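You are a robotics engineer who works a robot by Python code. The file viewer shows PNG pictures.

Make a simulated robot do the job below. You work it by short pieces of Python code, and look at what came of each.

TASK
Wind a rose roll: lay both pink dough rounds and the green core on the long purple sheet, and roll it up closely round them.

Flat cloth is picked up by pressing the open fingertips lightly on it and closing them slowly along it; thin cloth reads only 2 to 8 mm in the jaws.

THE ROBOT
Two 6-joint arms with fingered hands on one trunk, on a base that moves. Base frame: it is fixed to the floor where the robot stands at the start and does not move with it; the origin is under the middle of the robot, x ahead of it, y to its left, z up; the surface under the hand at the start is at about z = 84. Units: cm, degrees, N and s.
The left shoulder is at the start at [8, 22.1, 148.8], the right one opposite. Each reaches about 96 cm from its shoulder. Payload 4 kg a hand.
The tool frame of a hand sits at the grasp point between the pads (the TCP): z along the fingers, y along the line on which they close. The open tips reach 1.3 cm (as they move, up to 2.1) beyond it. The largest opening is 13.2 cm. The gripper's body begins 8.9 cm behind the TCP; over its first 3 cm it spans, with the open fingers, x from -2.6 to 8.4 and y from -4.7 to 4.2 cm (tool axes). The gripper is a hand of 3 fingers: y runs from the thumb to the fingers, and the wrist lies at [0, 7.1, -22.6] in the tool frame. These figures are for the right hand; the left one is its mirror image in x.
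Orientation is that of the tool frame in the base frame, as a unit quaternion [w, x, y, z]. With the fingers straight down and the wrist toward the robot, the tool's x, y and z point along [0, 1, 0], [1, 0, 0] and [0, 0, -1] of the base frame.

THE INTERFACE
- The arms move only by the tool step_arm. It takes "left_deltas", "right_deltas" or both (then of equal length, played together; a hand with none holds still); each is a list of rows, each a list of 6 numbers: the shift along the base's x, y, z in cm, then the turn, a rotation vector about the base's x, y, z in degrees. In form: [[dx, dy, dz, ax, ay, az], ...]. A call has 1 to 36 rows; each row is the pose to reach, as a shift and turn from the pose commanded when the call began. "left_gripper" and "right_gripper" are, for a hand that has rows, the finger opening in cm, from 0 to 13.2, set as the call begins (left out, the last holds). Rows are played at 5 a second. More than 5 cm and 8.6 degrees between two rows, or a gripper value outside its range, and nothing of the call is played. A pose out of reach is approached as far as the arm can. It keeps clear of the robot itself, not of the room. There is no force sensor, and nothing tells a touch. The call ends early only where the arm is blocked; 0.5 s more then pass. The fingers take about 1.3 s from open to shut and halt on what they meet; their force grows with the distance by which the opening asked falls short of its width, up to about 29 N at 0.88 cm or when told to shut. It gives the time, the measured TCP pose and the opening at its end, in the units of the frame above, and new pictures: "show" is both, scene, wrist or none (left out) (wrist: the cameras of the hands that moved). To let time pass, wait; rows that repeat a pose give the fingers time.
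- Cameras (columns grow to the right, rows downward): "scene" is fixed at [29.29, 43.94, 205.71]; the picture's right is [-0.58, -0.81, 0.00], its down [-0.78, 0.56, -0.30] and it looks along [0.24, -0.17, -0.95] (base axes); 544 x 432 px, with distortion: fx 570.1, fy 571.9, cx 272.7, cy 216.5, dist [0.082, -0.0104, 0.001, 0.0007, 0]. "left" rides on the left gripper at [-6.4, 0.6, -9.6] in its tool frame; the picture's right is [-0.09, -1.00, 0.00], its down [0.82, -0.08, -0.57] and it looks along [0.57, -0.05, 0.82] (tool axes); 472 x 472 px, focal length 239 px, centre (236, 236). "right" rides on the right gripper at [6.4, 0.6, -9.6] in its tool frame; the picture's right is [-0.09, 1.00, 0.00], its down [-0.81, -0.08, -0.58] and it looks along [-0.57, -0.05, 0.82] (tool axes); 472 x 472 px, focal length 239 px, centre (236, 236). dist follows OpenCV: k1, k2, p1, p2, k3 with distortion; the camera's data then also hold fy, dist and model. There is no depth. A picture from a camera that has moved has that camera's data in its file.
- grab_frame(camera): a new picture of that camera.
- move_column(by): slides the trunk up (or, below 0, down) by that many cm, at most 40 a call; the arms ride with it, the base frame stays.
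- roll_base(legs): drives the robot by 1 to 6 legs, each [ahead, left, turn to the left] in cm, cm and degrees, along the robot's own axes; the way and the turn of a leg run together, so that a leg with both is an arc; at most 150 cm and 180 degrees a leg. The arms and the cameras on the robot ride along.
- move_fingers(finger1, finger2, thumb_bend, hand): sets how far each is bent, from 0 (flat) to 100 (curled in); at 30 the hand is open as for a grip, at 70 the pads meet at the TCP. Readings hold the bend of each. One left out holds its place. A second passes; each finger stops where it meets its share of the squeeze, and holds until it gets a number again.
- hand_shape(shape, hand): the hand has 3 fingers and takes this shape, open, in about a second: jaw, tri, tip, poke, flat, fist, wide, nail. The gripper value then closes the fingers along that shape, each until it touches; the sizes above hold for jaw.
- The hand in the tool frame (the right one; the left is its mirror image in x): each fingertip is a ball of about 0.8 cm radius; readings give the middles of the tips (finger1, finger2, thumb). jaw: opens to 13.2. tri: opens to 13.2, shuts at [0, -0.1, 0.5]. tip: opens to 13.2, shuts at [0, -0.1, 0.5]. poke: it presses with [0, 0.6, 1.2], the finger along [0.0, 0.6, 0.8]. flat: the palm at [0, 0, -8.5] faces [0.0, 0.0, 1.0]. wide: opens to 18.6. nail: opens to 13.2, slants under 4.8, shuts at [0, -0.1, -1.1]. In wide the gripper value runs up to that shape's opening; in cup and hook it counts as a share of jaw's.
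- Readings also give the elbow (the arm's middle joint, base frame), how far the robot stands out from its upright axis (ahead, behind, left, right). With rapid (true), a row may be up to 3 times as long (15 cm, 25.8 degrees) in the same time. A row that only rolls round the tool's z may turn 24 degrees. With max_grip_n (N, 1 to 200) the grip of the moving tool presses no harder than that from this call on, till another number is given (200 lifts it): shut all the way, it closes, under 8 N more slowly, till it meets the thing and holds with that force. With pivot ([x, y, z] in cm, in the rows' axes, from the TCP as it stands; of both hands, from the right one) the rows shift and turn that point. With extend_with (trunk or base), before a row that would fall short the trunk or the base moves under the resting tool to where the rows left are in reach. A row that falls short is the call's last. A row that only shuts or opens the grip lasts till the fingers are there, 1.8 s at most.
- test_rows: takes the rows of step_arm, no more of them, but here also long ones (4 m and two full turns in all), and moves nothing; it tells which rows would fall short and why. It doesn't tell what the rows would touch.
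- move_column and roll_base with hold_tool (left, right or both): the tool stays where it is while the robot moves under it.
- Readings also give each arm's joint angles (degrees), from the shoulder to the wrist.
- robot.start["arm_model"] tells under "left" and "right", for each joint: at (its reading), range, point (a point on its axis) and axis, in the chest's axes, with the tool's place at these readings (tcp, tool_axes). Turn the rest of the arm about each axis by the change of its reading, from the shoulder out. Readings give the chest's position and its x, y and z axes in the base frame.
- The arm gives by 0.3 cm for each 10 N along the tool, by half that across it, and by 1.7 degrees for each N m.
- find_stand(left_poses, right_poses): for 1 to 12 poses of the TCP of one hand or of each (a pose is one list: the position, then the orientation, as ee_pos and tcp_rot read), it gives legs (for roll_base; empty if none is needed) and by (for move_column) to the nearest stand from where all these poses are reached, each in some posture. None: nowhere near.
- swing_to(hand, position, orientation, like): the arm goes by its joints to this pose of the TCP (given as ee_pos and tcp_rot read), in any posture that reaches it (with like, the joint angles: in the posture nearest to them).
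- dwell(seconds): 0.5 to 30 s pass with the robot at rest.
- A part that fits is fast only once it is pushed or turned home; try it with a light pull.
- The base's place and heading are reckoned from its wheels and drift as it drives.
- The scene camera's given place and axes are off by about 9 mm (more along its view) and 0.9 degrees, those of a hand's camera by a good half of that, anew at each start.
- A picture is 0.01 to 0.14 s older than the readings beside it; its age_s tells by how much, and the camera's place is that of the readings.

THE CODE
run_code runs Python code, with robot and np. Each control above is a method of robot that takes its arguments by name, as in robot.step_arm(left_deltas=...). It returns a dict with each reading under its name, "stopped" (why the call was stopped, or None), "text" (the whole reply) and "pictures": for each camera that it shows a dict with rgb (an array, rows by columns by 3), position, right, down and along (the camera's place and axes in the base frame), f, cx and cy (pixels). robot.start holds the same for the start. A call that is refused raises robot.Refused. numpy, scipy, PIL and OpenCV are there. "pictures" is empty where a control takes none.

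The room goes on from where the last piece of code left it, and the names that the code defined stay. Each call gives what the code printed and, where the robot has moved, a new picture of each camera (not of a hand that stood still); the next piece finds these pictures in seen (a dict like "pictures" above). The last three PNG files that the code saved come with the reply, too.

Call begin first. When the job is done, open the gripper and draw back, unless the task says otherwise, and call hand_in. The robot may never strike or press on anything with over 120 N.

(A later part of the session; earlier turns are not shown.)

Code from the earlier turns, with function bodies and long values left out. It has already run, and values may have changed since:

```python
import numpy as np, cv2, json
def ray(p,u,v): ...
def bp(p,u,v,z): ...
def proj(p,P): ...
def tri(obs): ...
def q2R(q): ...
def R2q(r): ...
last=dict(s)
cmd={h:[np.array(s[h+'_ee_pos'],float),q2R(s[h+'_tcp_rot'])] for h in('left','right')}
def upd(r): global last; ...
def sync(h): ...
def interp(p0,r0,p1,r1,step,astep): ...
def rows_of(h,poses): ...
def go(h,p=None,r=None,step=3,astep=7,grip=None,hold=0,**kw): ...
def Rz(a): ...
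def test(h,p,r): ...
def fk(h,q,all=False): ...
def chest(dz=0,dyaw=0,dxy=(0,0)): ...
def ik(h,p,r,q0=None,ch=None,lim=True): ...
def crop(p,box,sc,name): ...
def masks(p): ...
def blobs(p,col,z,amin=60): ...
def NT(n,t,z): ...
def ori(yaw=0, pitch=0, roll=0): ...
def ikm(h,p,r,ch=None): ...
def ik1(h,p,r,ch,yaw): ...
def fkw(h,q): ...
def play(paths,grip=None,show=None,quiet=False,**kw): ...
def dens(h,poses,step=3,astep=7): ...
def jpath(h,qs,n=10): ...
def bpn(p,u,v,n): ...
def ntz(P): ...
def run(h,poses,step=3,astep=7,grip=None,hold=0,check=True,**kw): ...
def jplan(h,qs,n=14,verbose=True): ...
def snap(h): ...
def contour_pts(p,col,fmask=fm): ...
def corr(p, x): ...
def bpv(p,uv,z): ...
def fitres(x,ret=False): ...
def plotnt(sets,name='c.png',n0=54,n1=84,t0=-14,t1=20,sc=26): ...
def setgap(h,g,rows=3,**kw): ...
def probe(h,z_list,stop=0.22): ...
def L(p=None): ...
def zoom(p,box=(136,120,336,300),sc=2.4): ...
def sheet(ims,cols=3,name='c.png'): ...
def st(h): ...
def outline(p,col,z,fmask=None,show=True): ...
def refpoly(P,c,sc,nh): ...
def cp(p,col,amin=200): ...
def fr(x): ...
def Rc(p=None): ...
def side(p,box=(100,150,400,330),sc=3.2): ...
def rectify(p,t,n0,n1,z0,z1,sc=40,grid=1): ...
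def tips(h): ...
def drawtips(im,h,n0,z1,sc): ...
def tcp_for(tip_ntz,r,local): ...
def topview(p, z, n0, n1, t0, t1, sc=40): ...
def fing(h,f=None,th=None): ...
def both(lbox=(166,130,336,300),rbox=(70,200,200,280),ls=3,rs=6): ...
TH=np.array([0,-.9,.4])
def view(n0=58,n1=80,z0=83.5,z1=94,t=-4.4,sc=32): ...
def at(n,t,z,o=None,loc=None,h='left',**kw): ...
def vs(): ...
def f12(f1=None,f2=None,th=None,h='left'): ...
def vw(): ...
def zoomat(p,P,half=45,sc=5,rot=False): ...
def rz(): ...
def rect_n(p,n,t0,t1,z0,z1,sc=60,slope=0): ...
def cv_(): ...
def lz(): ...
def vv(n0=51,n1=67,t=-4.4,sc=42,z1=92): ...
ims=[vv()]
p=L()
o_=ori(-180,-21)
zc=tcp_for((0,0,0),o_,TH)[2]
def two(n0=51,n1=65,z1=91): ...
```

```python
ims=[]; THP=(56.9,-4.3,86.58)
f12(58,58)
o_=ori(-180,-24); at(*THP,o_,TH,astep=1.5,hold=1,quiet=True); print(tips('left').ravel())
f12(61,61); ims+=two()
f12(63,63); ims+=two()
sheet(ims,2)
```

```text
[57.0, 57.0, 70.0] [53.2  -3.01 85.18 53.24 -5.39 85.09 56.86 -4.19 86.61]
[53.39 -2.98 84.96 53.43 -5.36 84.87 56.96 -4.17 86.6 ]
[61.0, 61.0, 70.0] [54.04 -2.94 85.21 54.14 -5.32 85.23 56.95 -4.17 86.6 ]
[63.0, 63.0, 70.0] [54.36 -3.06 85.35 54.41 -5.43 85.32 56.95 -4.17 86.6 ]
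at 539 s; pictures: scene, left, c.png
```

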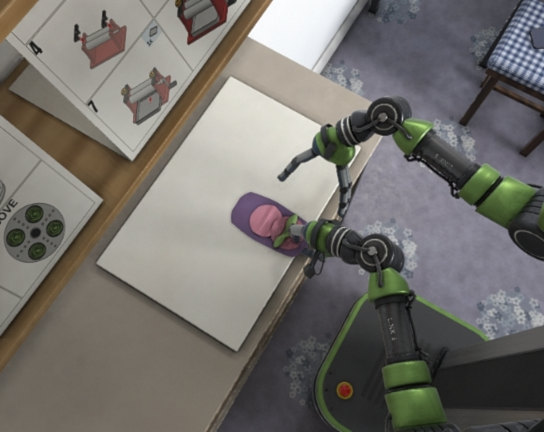

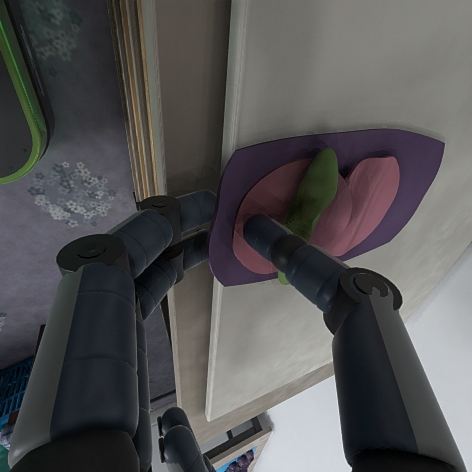

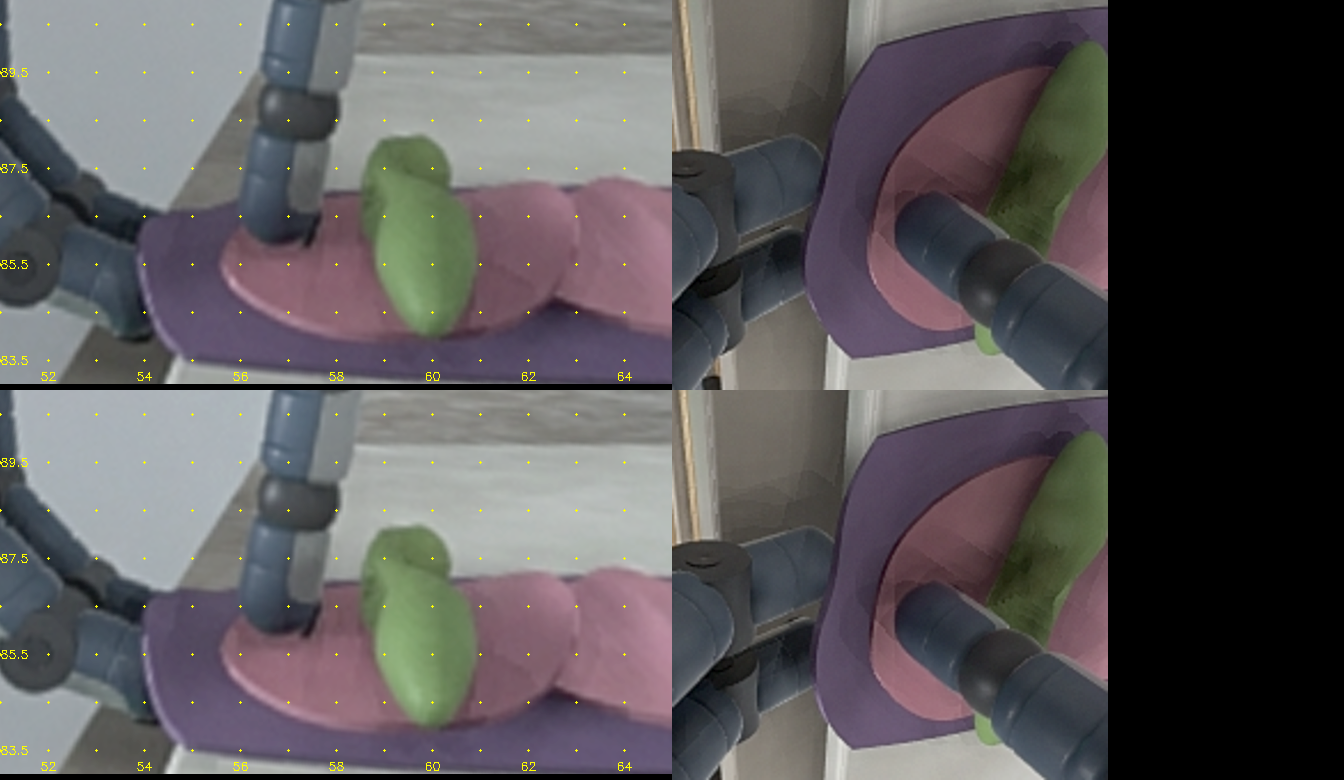

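```python
ims=[]
F63=np.array([0,1.97,.48])
o_=ori(-180,-36); at(54.5,-4.3,85.6,o_,F63,astep=3,quiet=True); at(54.75,-4.3,86.35,o_,F63,step=.25,hold=1,quiet=True); print(tips('left').ravel())
f12(None,None,42); ims+=two(z1=92)
at(55.9,-4.3,86.35,o_,F63,step=.2,hold=1,quiet=True); print(tips('left').ravel()); ims+=two(z1=92)
sheet(ims,2)
```

```text
[54.61 -2.97 86.2  54.67 -5.34 86.18 56.89 -4.06 87.95]
[63.0, 63.0, 42.0] [54.6  -2.99 86.2  54.66 -5.36 86.18 59.92 -4.19 89.78]
[55.97 -3.15 86.24 55.9  -5.57 86.21 61.82 -4.36 90.59]
at 545 s; pictures: scene, left, c.png
```

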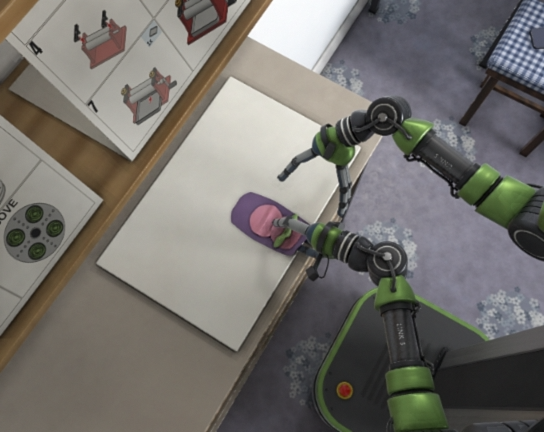

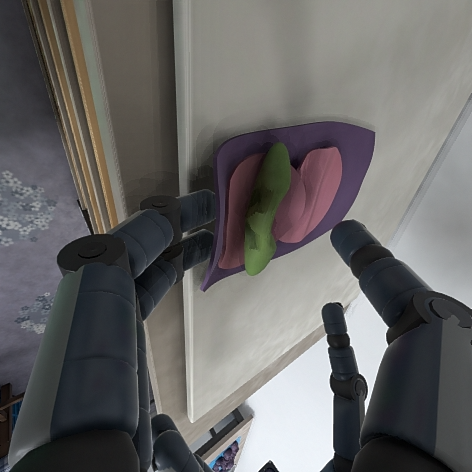

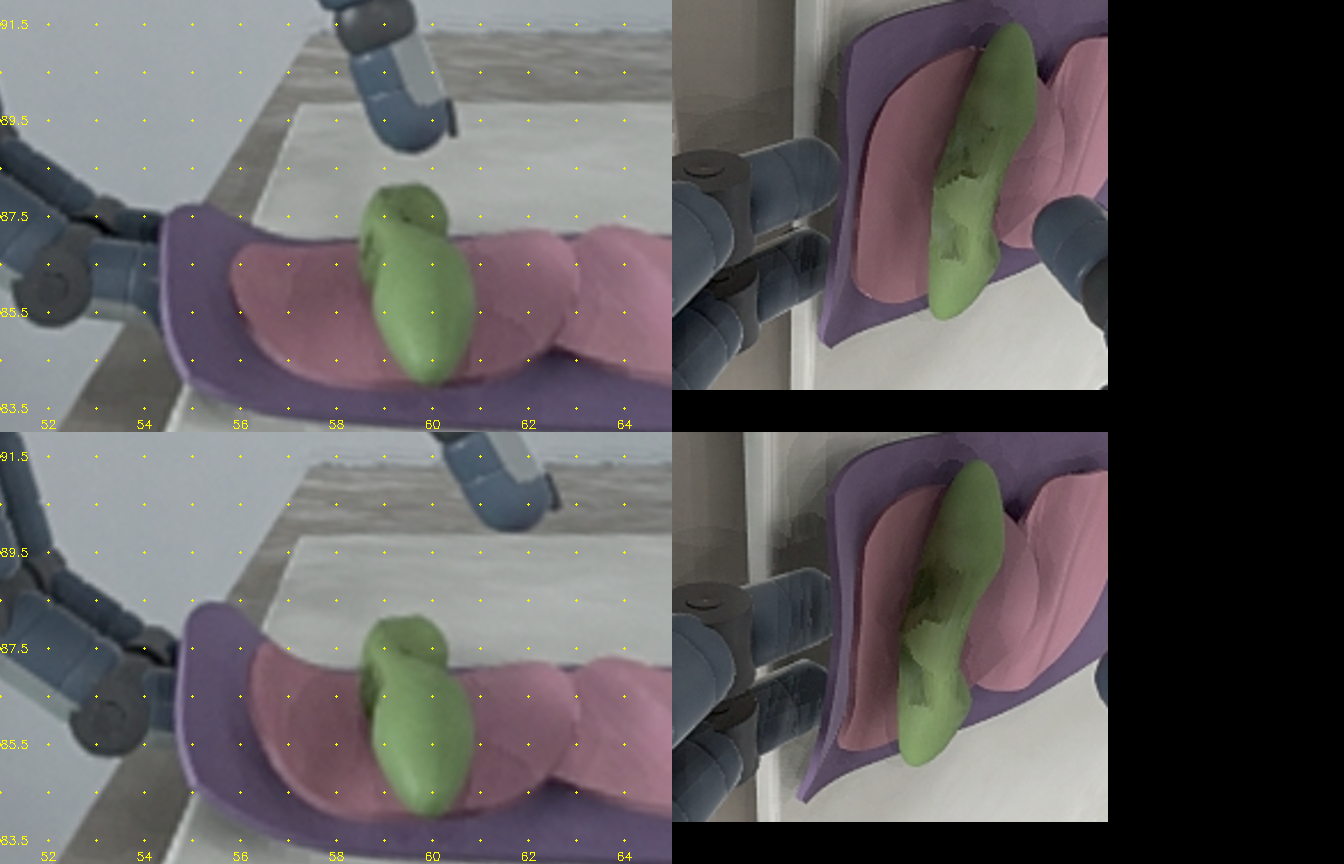

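```python
ims=[]
def two(n0=53,n1=67,z1=92): return [vv(n0,n1,sc=48,z1=z1),zoom(L(),(156,120,356,310),2.27)]
at(57.2,-4.35,86.45,o_,F63,step=.2,hold=1,quiet=True); print(tips('left').ravel()); ims+=two()
at(57.55,-4.35,87.45,o_,F63,step=.2,hold=1,quiet=True); print(tips('left').ravel()); ims+=two()
sheet(ims,2)
```

```text
[57.34 -3.01 86.39 57.27 -5.43 86.36 63.2  -4.23 90.74]
[57.45 -2.92 87.33 57.56 -5.38 87.35 63.48 -4.18 91.73]
at 548 s; pictures: scene, left, c.png
```

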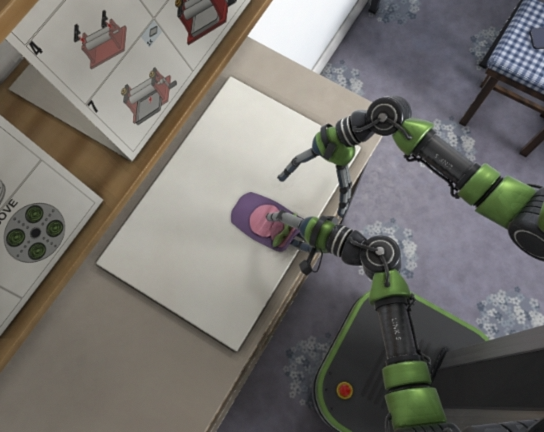

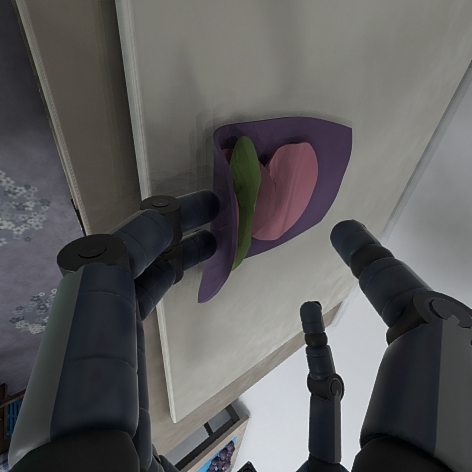

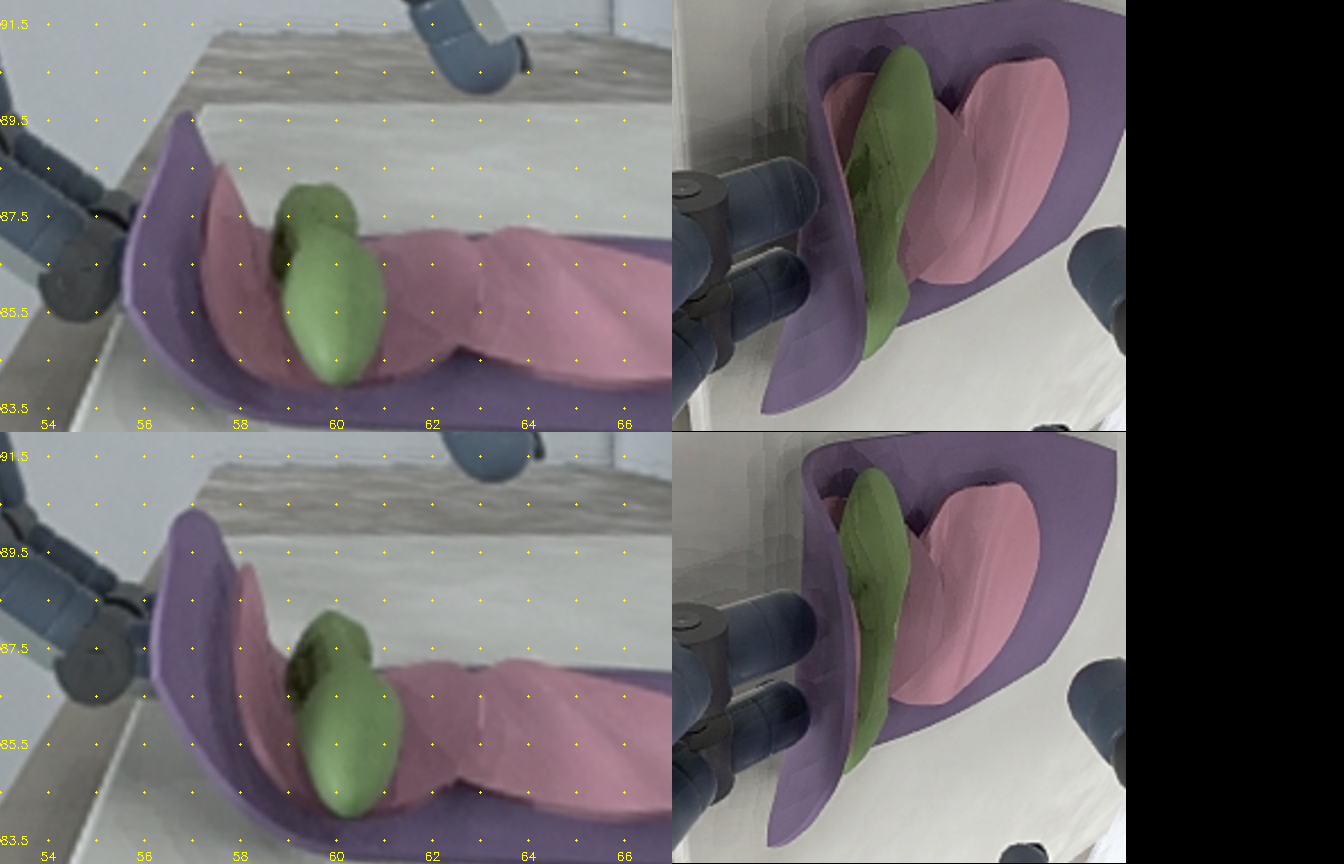

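```python
ims=[]
f12(None,None,55); f12(None,None,55)
o_=ori(-180,3); at(57.55,-4.35,87.55,o_,F63,astep=3,hold=1,quiet=True); print(tips('left').ravel()); ims+=two()
f12(None,None,59); ims+=two()
sheet(ims,2)
```

```text
[63.0, 63.0, 55.0] [57.47 -2.92 87.31 57.58 -5.38 87.33 61.81 -4.14 90.52]
[63.0, 63.0, 55.0] [57.47 -2.92 87.31 57.58 -5.38 87.33 61.81 -4.14 90.52]
[57.46 -3.02 87.55 57.56 -5.48 87.51 62.85 -4.25 87.32]
[63.0, 63.0, 59.0] [57.54 -3.05 87.56 57.63 -5.51 87.52 62.4  -4.25 87.41]
at 554 s; pictures: scene, left, c.png
```

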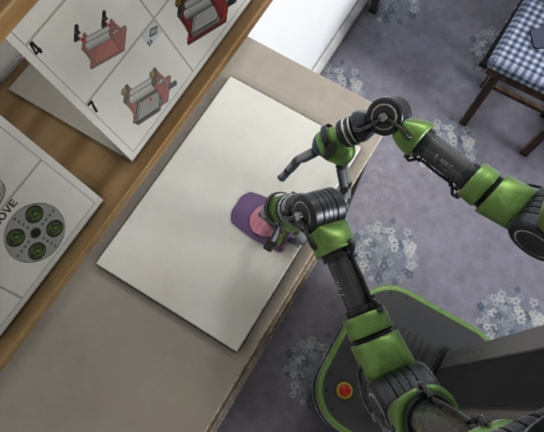

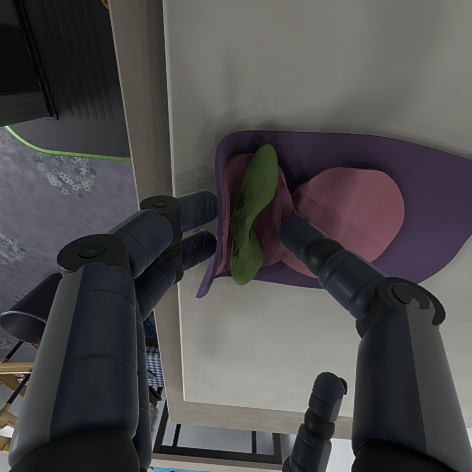

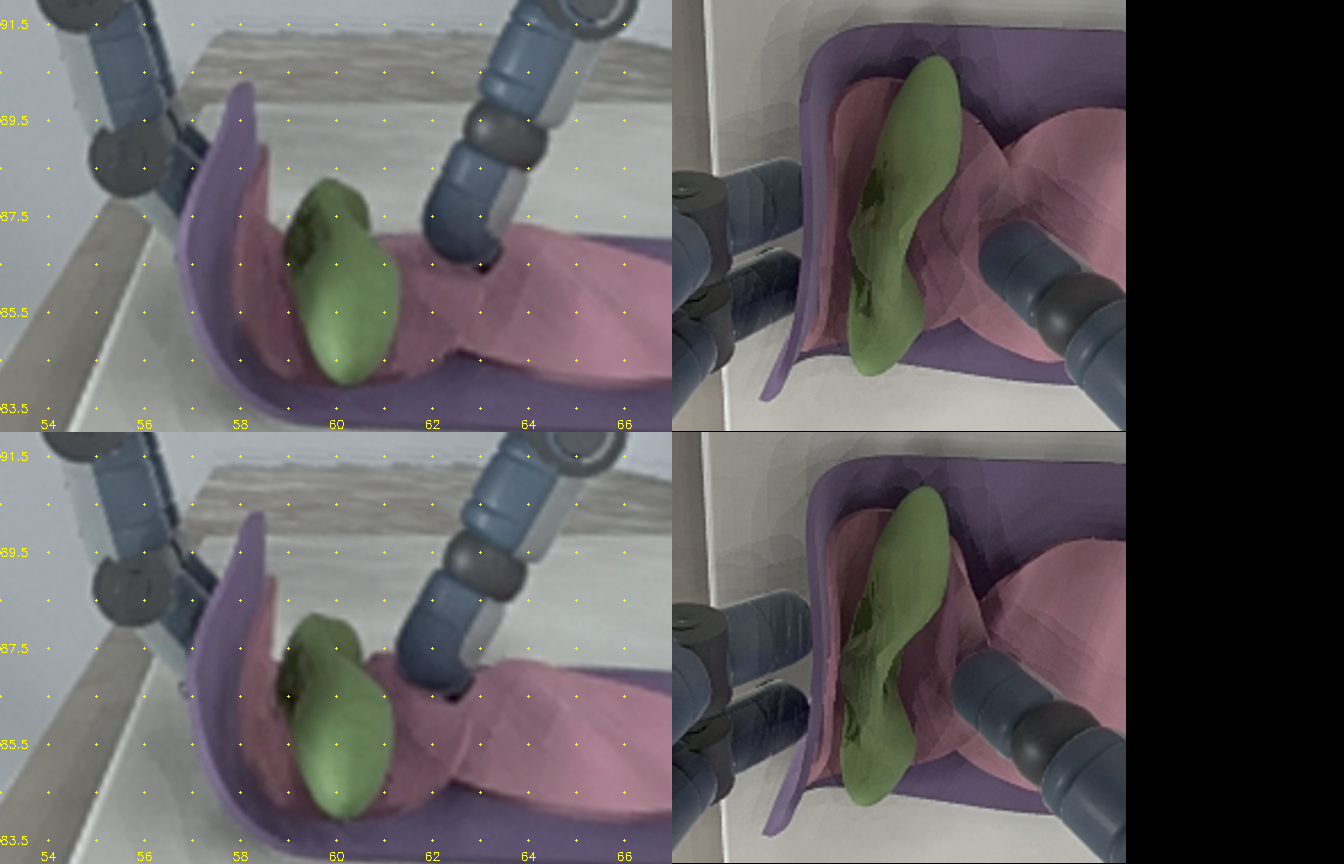

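```python
ims=[]
f12(None,None,56)
o_=ori(-180,-4); at(57.55,-4.35,87.55,o_,F63,astep=2,hold=1,quiet=True); print(tips('left').ravel()); ims+=two()
f12(None,None,64.5); ims+=two()
sheet(ims,2)
```

```text
[63.0, 63.0, 56.0] [57.5  -3.05 87.53 57.6  -5.51 87.49 62.78 -4.3  87.29]
[57.53 -3.06 87.52 57.63 -5.52 87.49 62.8  -4.31 87.94]
[63.0, 63.0, 64.0] [57.55 -3.06 87.5  57.66 -5.52 87.47 61.51 -4.28 87.92]
at 557 s; pictures: scene, left, c.png
```

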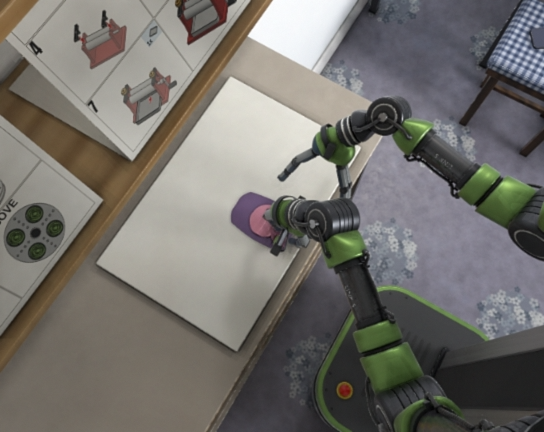

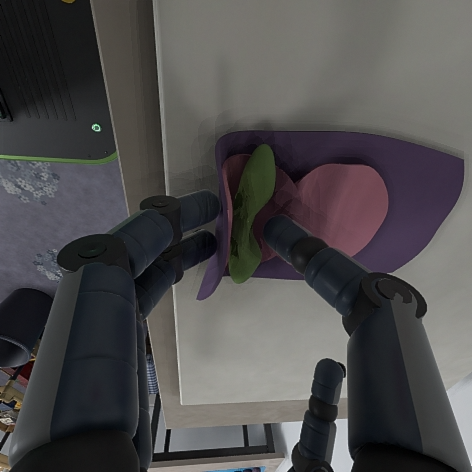

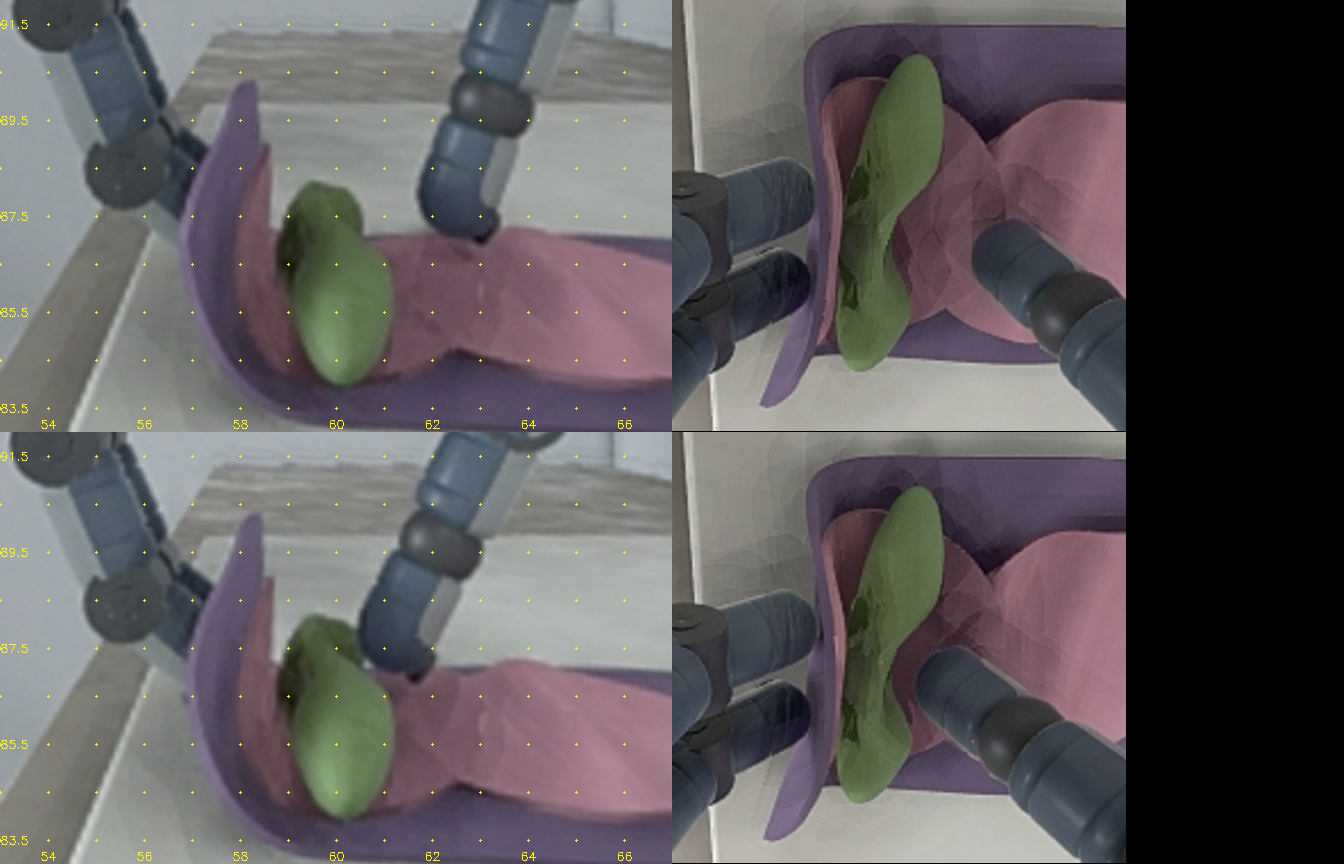

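```python
ims=[]
T64=np.array([0,-1.95,.42]); THP=(61.35,-4.35,87.5)
o_=ori(-180,9); at(*THP,o_,T64,step=.15,astep=2,hold=1,quiet=True); f12(66,66); ims+=two()
o_=ori(-180,21); at(*THP,o_,T64,step=.15,astep=2,hold=1,quiet=True); f12(68,68); ims+=two()
sheet(ims,2); print(last['left_joint angles'])
```

```text
[66.0, 66.0, 64.0] [57.92 -3.18 87.84 57.91 -5.59 87.86 61.4  -4.35 87.51]
[68.0, 68.0, 64.0] [58.48 -3.07 88.48 58.51 -5.38 88.44 61.38 -4.27 87.56]
[-32.4, 16.1, 0.0, 77.7, -10.1, -77.8, -146.8]
at 563 s; pictures: scene, left, c.png
```

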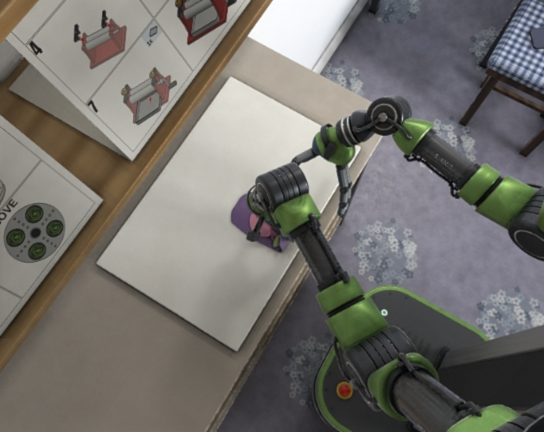

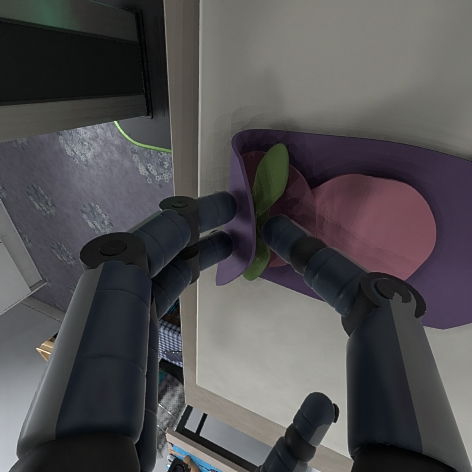

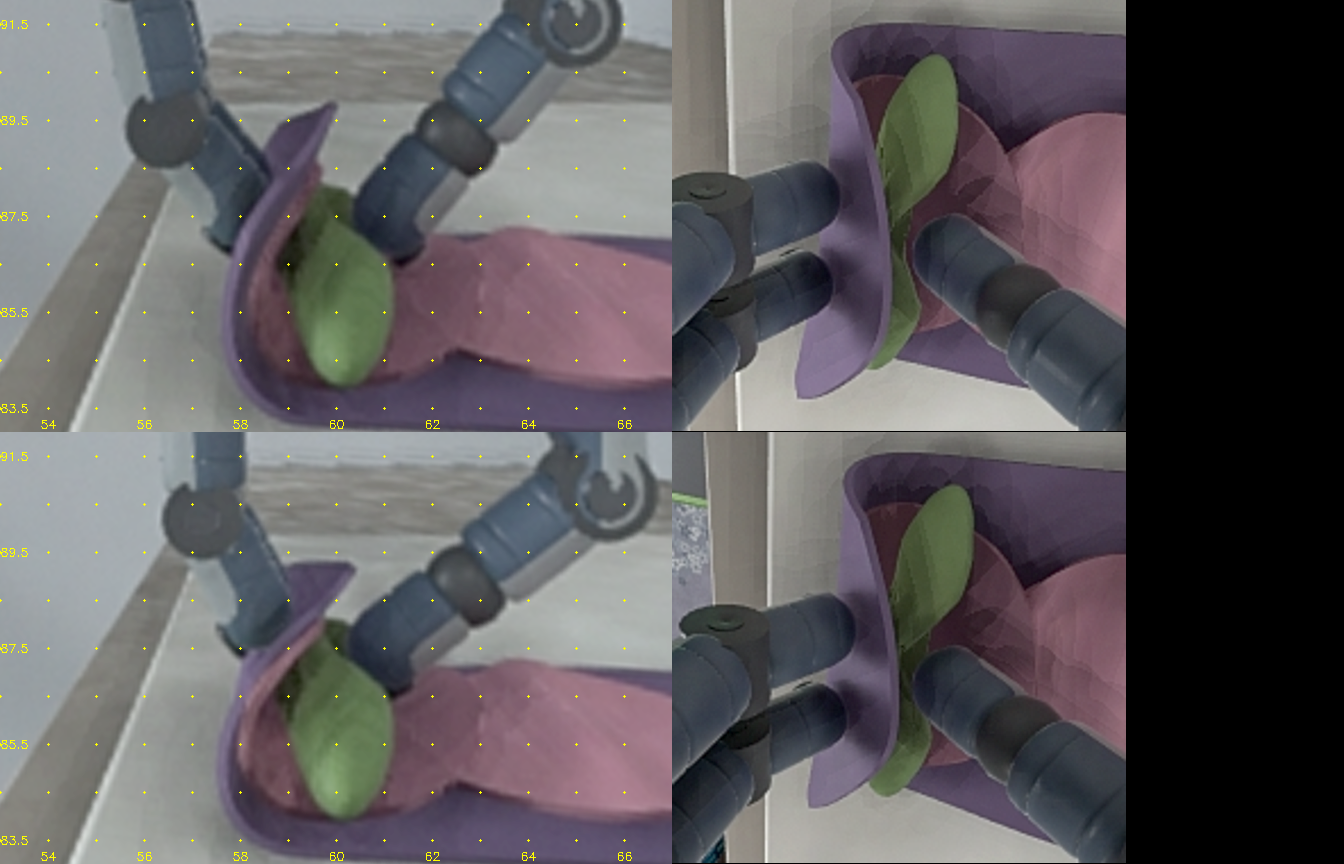

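```python
ims=[]
o_=ori(-180,27); at(*THP,o_,T64,step=.15,astep=2,hold=1,quiet=True); f12(70,70); ims+=two()
o_=ori(-180,32); at(*THP,o_,T64,step=.15,astep=2,hold=1,quiet=True); f12(71.5,71.5); ims+=two()
sheet(ims,2); print(last['left_joint angles'])
```

```text
[70.0, 70.0, 64.0] [58.87 -3.26 88.37 58.86 -5.56 88.4  61.38 -4.41 87.33]
[71.0, 71.0, 64.0] [59.01 -3.07 88.95 59.   -5.4  89.02 61.28 -4.19 87.6 ]
[-29.6, 23.0, 0.0, 66.9, -3.8, -82.7, -150.1]
at 566 s; pictures: scene, left, c.png
```

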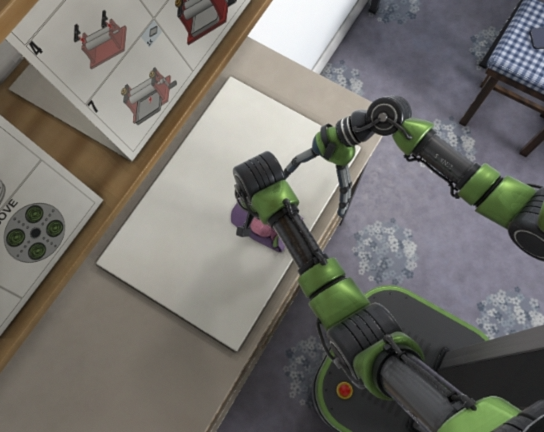

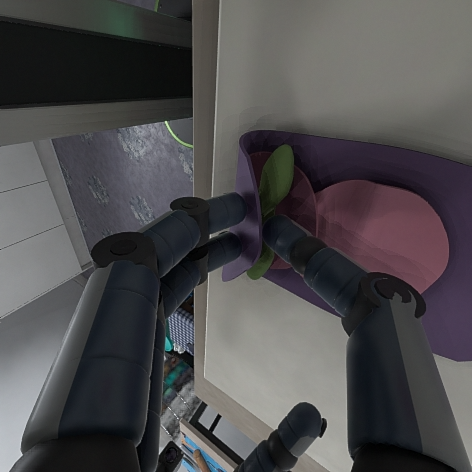

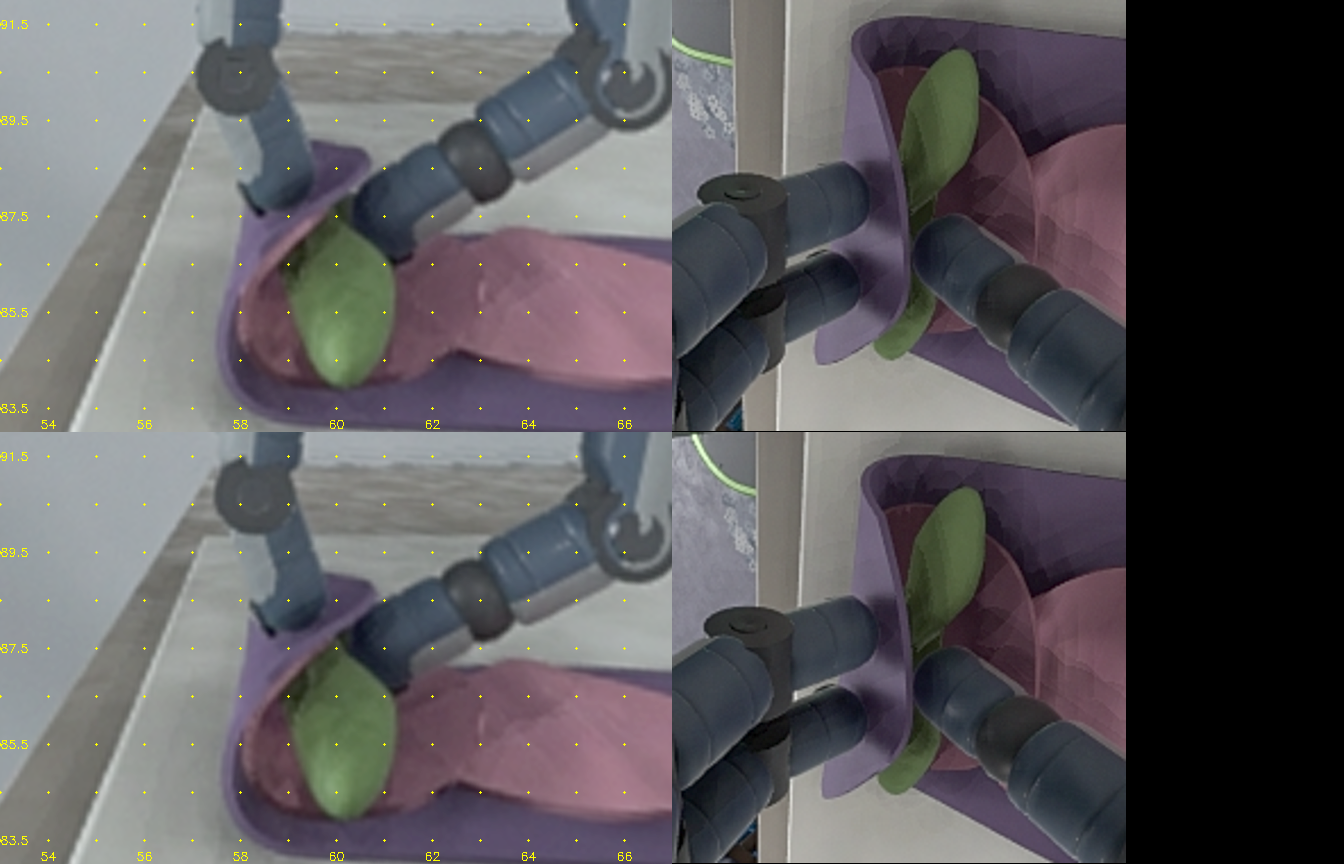

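```python
ims=[]
F71=np.array([0,.62,.45])
def loc(k=None):
    ft=np.array(last['left_fingertips']); return (ft[:2].mean(0)*[0,1,1]) if k is None else ft[2]*[0,1,1]
print(loc())
o_=ori(-180,22); at(59.05,-4.3,88.95,o_,F71,astep=2,hold=1,quiet=True); f12(None,None,58)
o_=ori(-180,12); at(59.2,-4.3,88.95,o_,F71,astep=2,hold=1,quiet=True); f12(None,None,52); ims+=two()
o_=ori(-180,0); at(59.7,-4.3,89.0,o_,F71,step=.1,astep=2,hold=1,quiet=True); print(tips('left').ravel()); ims+=two()
sheet(ims,2)
```

```text
[0.   0.73 0.36]
[71.0, 71.0, 58.0] [58.92 -3.24 88.96 58.89 -5.57 89.02 62.24 -4.4  87.37]
[71.0, 71.0, 53.0] [59.22 -3.1  88.78 59.18 -5.43 88.83 63.62 -4.27 87.75]
[59.64 -3.05 88.95 59.59 -5.38 89.   64.17 -4.22 88.89]
at 573 s; pictures: scene, left, c.png
```

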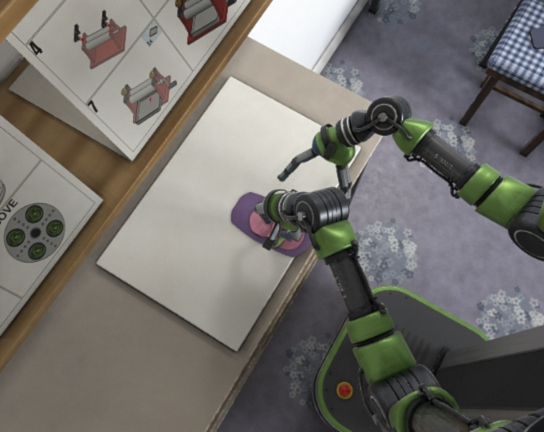

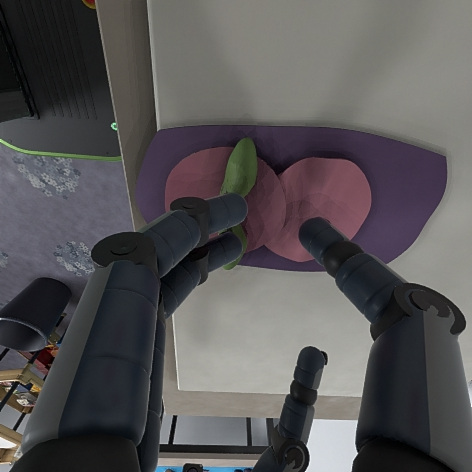

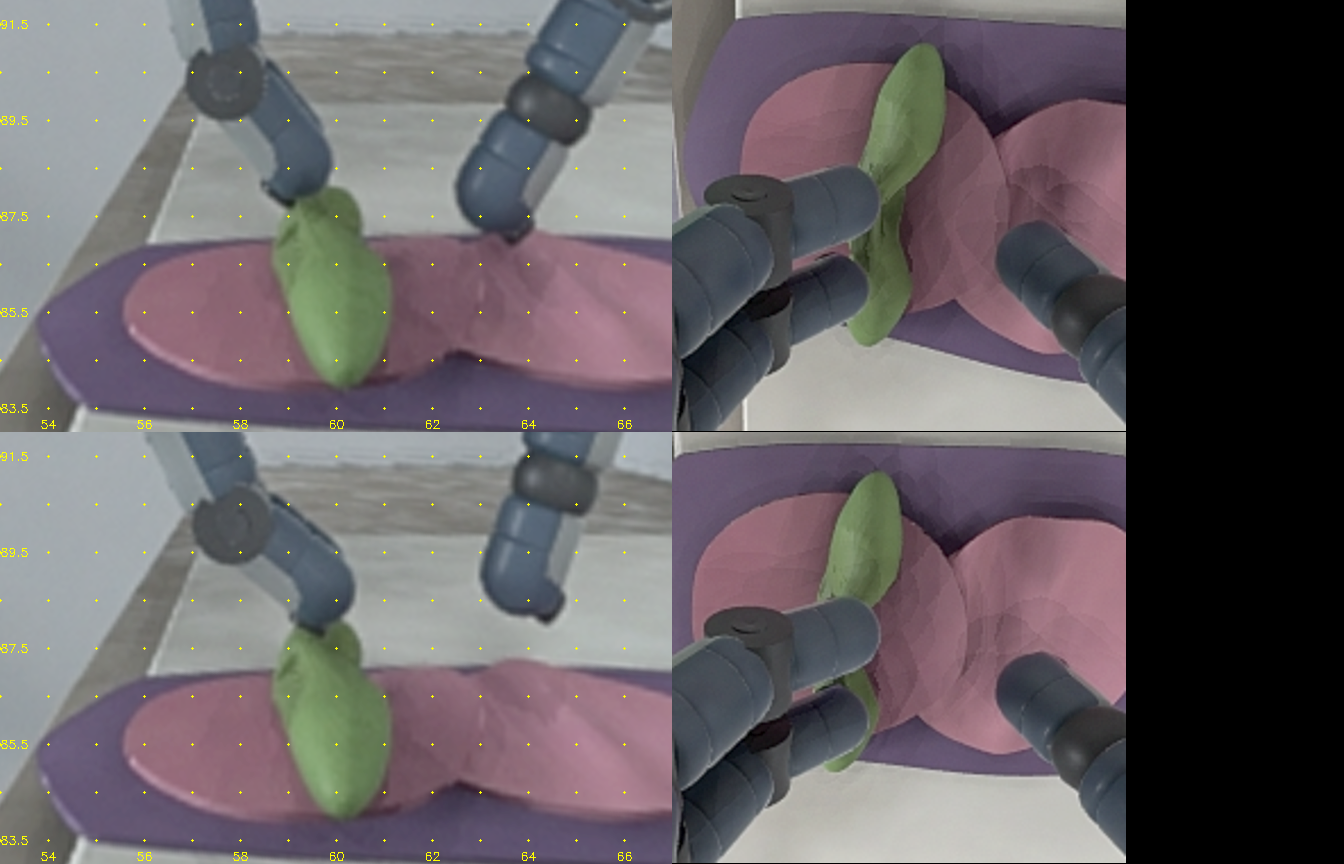

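```python
go('left',cmd['left'][0]+[0,0,2],quiet=True)
def get_under(tc=-4.3,npin=56.9):
    o_=ori(-180,-21)
    at(npin,tc,90.5,o_,TH,quiet=True); f12(55,55,70); f12(55,55,70)
    at(npin,tc,87.3,o_,TH,step=.6,quiet=True); at(npin,tc,86.6,o_,TH,step=.15,hold=2,quiet=True); print(tips('left').ravel())
    f12(58,58)
    o_=ori(-180,-24); at(npin,tc,86.58,o_,TH,astep=1.5,hold=1,quiet=True); print(tips('left').ravel())
    f12(61,61); f12(63,63)
get_under(); sheet(two(51,65),2)
```

```text
[59.0, 60.0, 69.0] [53.68 -2.98 89.02 53.76 -5.32 89.13 56.99 -4.22 90.49]
[55.0, 55.0, 70.0] [53.01 -2.91 88.88 53.06 -5.39 88.83 56.91 -4.08 90.43]
[53.02 -2.87 85.09 53.06 -5.35 85.05 56.92 -4.04 86.66]
[57.0, 57.0, 70.0] [53.32 -2.89 85.17 53.37 -5.29 85.19 56.93 -4.04 86.65]
[53.28 -2.91 84.92 53.33 -5.31 84.94 56.8  -4.06 86.59]
[61.0, 61.0, 70.0] [53.97 -2.91 85.24 53.91 -5.26 85.15 56.8  -4.06 86.59]
[63.0, 63.0, 70.0] [54.23 -2.95 85.23 54.26 -5.35 85.22 56.8  -4.06 86.59]
at 584 s; pictures: scene, left, c.png
```

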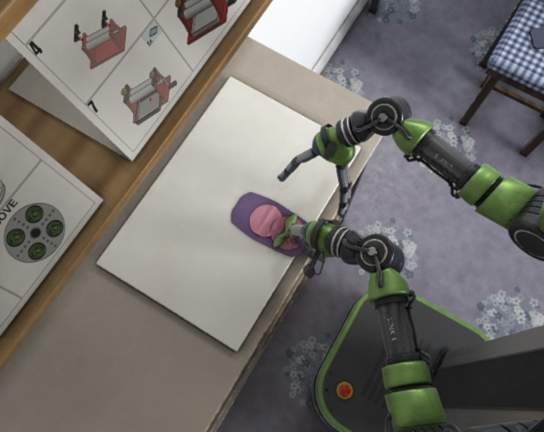

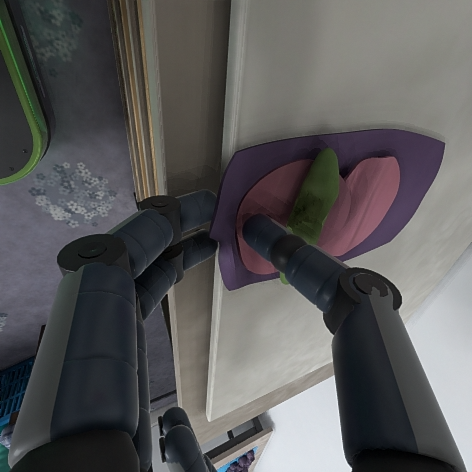

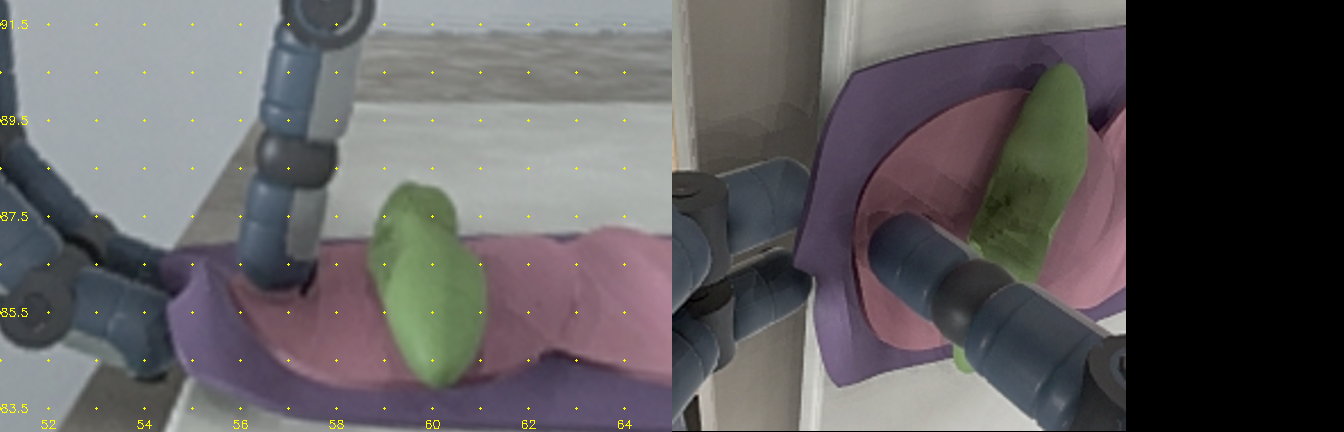

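```python
ims=[]
f12(None,55); f12(66,None); ims+=two(51,65)
f12(None,63); f12(63,None); ims+=two(51,65)
sheet(ims,2)
```

```text
[63.0, 55.0, 70.0] [54.23 -2.96 85.24 52.83 -5.2  84.76 56.8  -4.06 86.6 ]
[66.0, 55.0, 70.0] [54.71 -2.9  85.54 52.9  -5.32 84.73 56.8  -4.06 86.62]
[66.0, 60.0, 70.0] [54.75 -2.91 85.43 54.04 -5.25 85.01 56.78 -4.05 86.59]
[63.0, 60.0, 70.0] [54.32 -2.79 85.41 54.05 -5.26 85.01 56.79 -4.05 86.59]
at 589 s; pictures: scene, c.png
```

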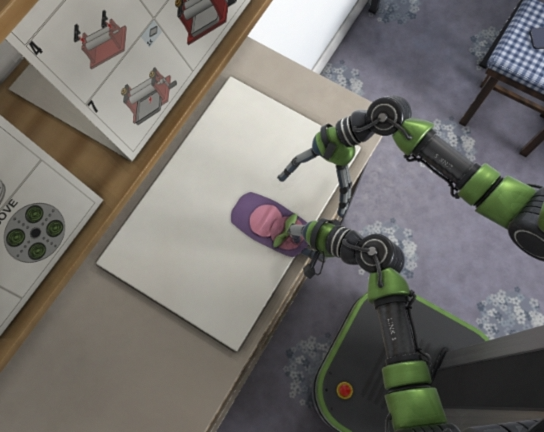

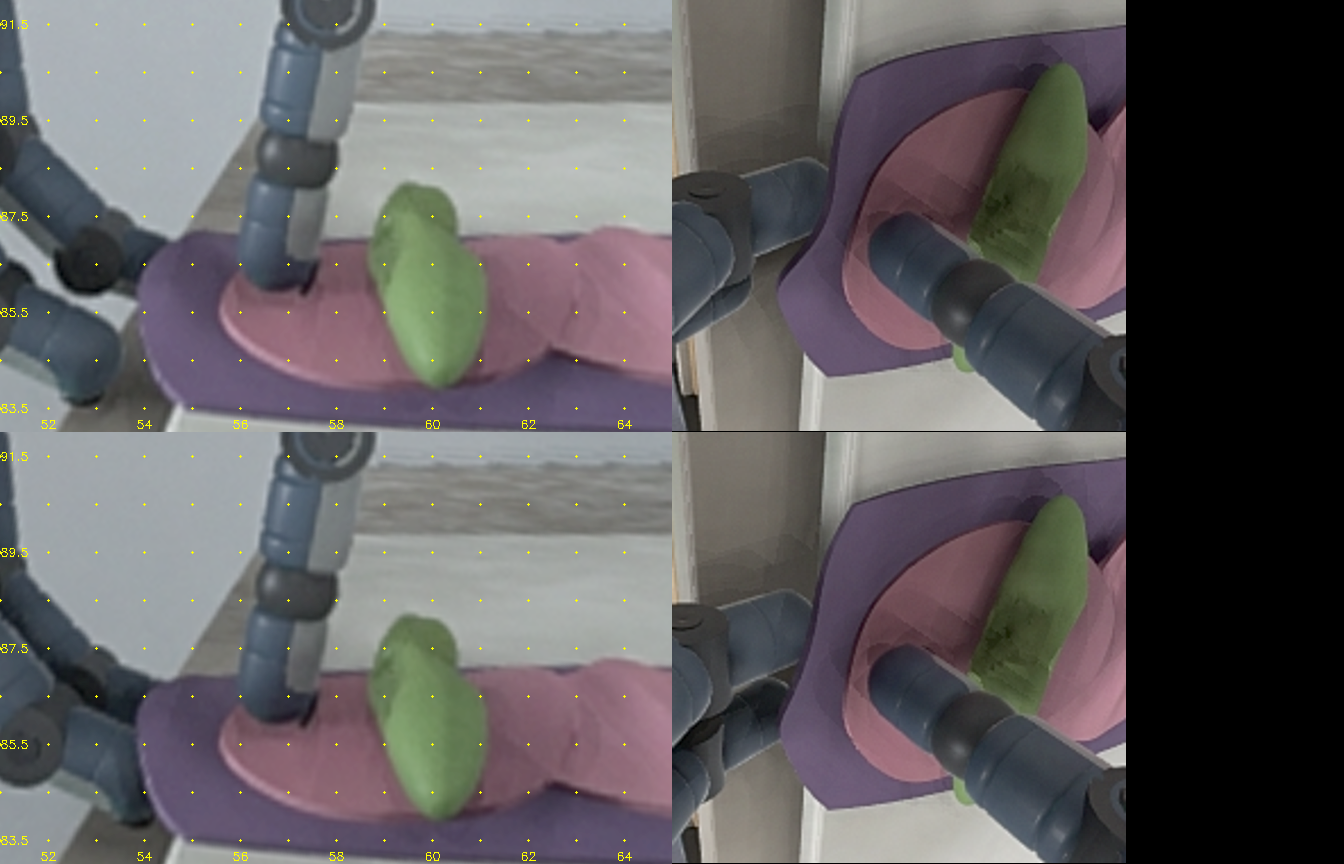

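```python
ims=[]
at(56.9,-4.3,86.7,None,TH,quiet=True); f12(63,63)
o_=ori(-180,-36); at(54.5,-4.3,85.6,o_,F63,astep=3,quiet=True); at(54.75,-4.3,86.35,o_,F63,step=.25,hold=1,quiet=True); print(tips('left').ravel())
f12(63,63,48); f12(63,63,48)
at(55.9,-4.35,86.35,o_,F63,step=.2,hold=1,quiet=True); ims+=two()
at(57.4,-4.4,86.4,o_,F63,step=.2,hold=1,quiet=True); print(tips('left').ravel()); ims+=two()
sheet(ims,2)
```

```text
[63.0, 63.0, 70.0] [54.34 -2.76 85.42 54.23 -5.24 85.34 56.81 -4.03 86.6 ]
[54.7  -2.88 86.26 54.61 -5.36 86.16 56.88 -4.15 87.92]
[63.0, 63.0, 55.0] [54.72 -2.9  86.27 54.63 -5.38 86.17 59.28 -4.29 89.4 ]
[63.0, 63.0, 48.0] [54.72 -2.9  86.27 54.63 -5.38 86.17 59.78 -4.24 90.01]
[57.36 -2.89 86.48 57.35 -5.43 86.35 62.43 -4.22 90.22]
at 599 s; pictures: scene, left, c.png
```

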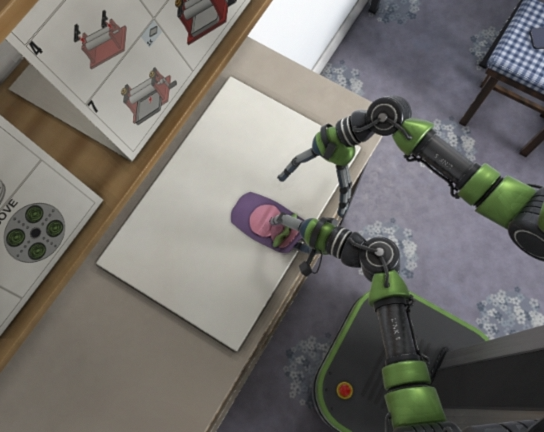

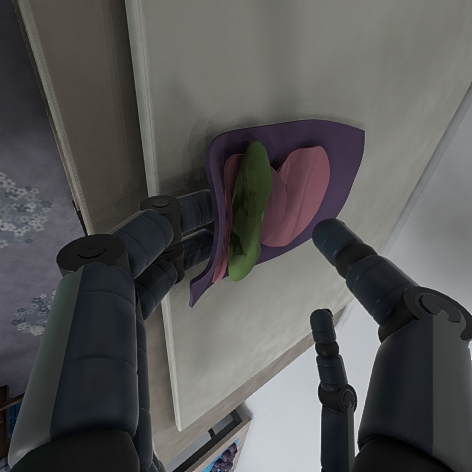

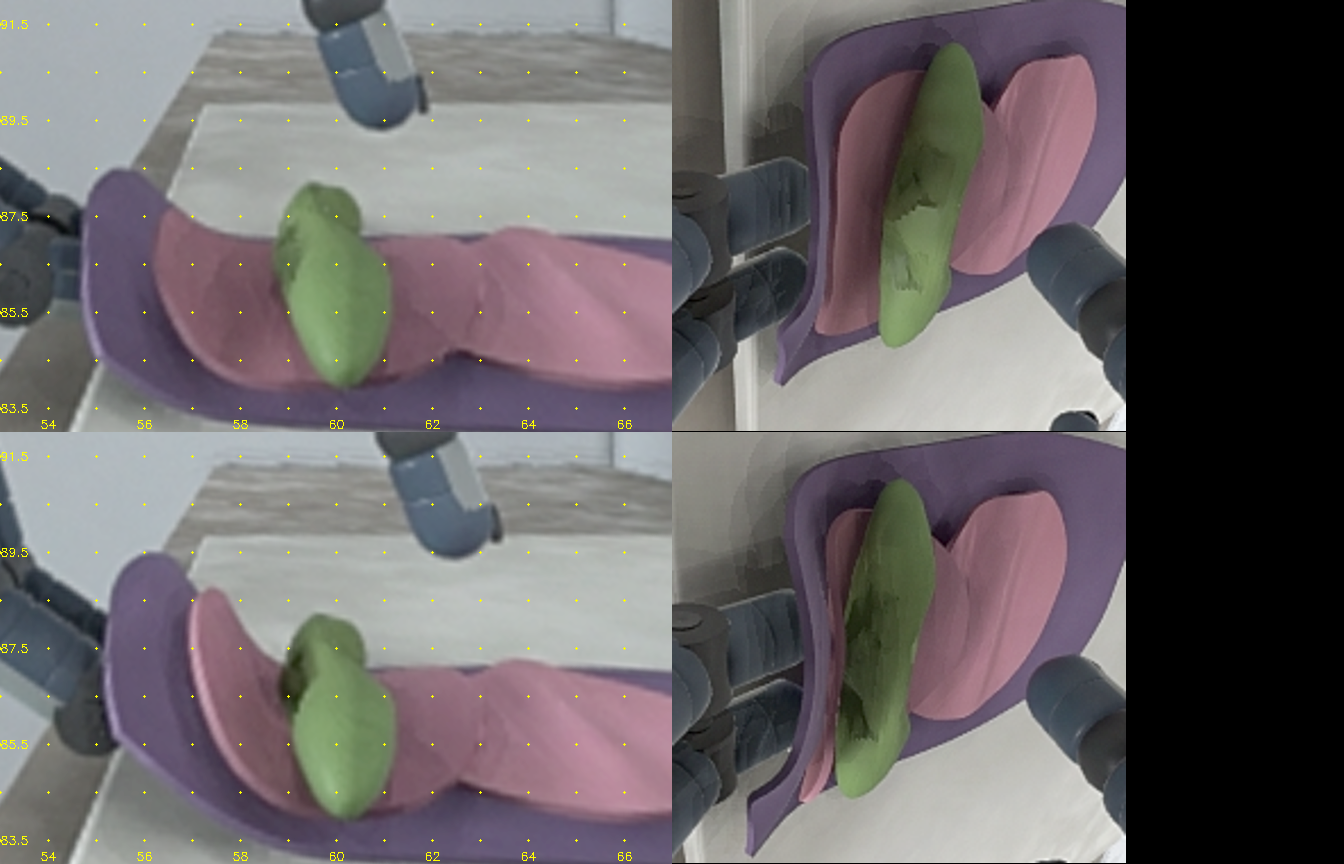

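```python
ims=[]
for n,z in[(57.95,87.2),(58.6,87.95),(59.3,88.35)]:
    at(n,-4.4,z,o_,F63,step=.15,hold=1,quiet=True); print(tips('left').ravel()); ims+=two()
sheet(ims,2)
```

```text
[57.97 -3.11 87.22 57.86 -5.66 87.08 63.04 -4.44 90.96]
[58.49 -3.08 87.82 58.45 -5.58 87.76 63.56 -4.41 91.56]
[59.37 -2.96 88.25 59.34 -5.46 88.19 64.44 -4.29 91.98]
at 604 s; pictures: scene, left, c.png
```

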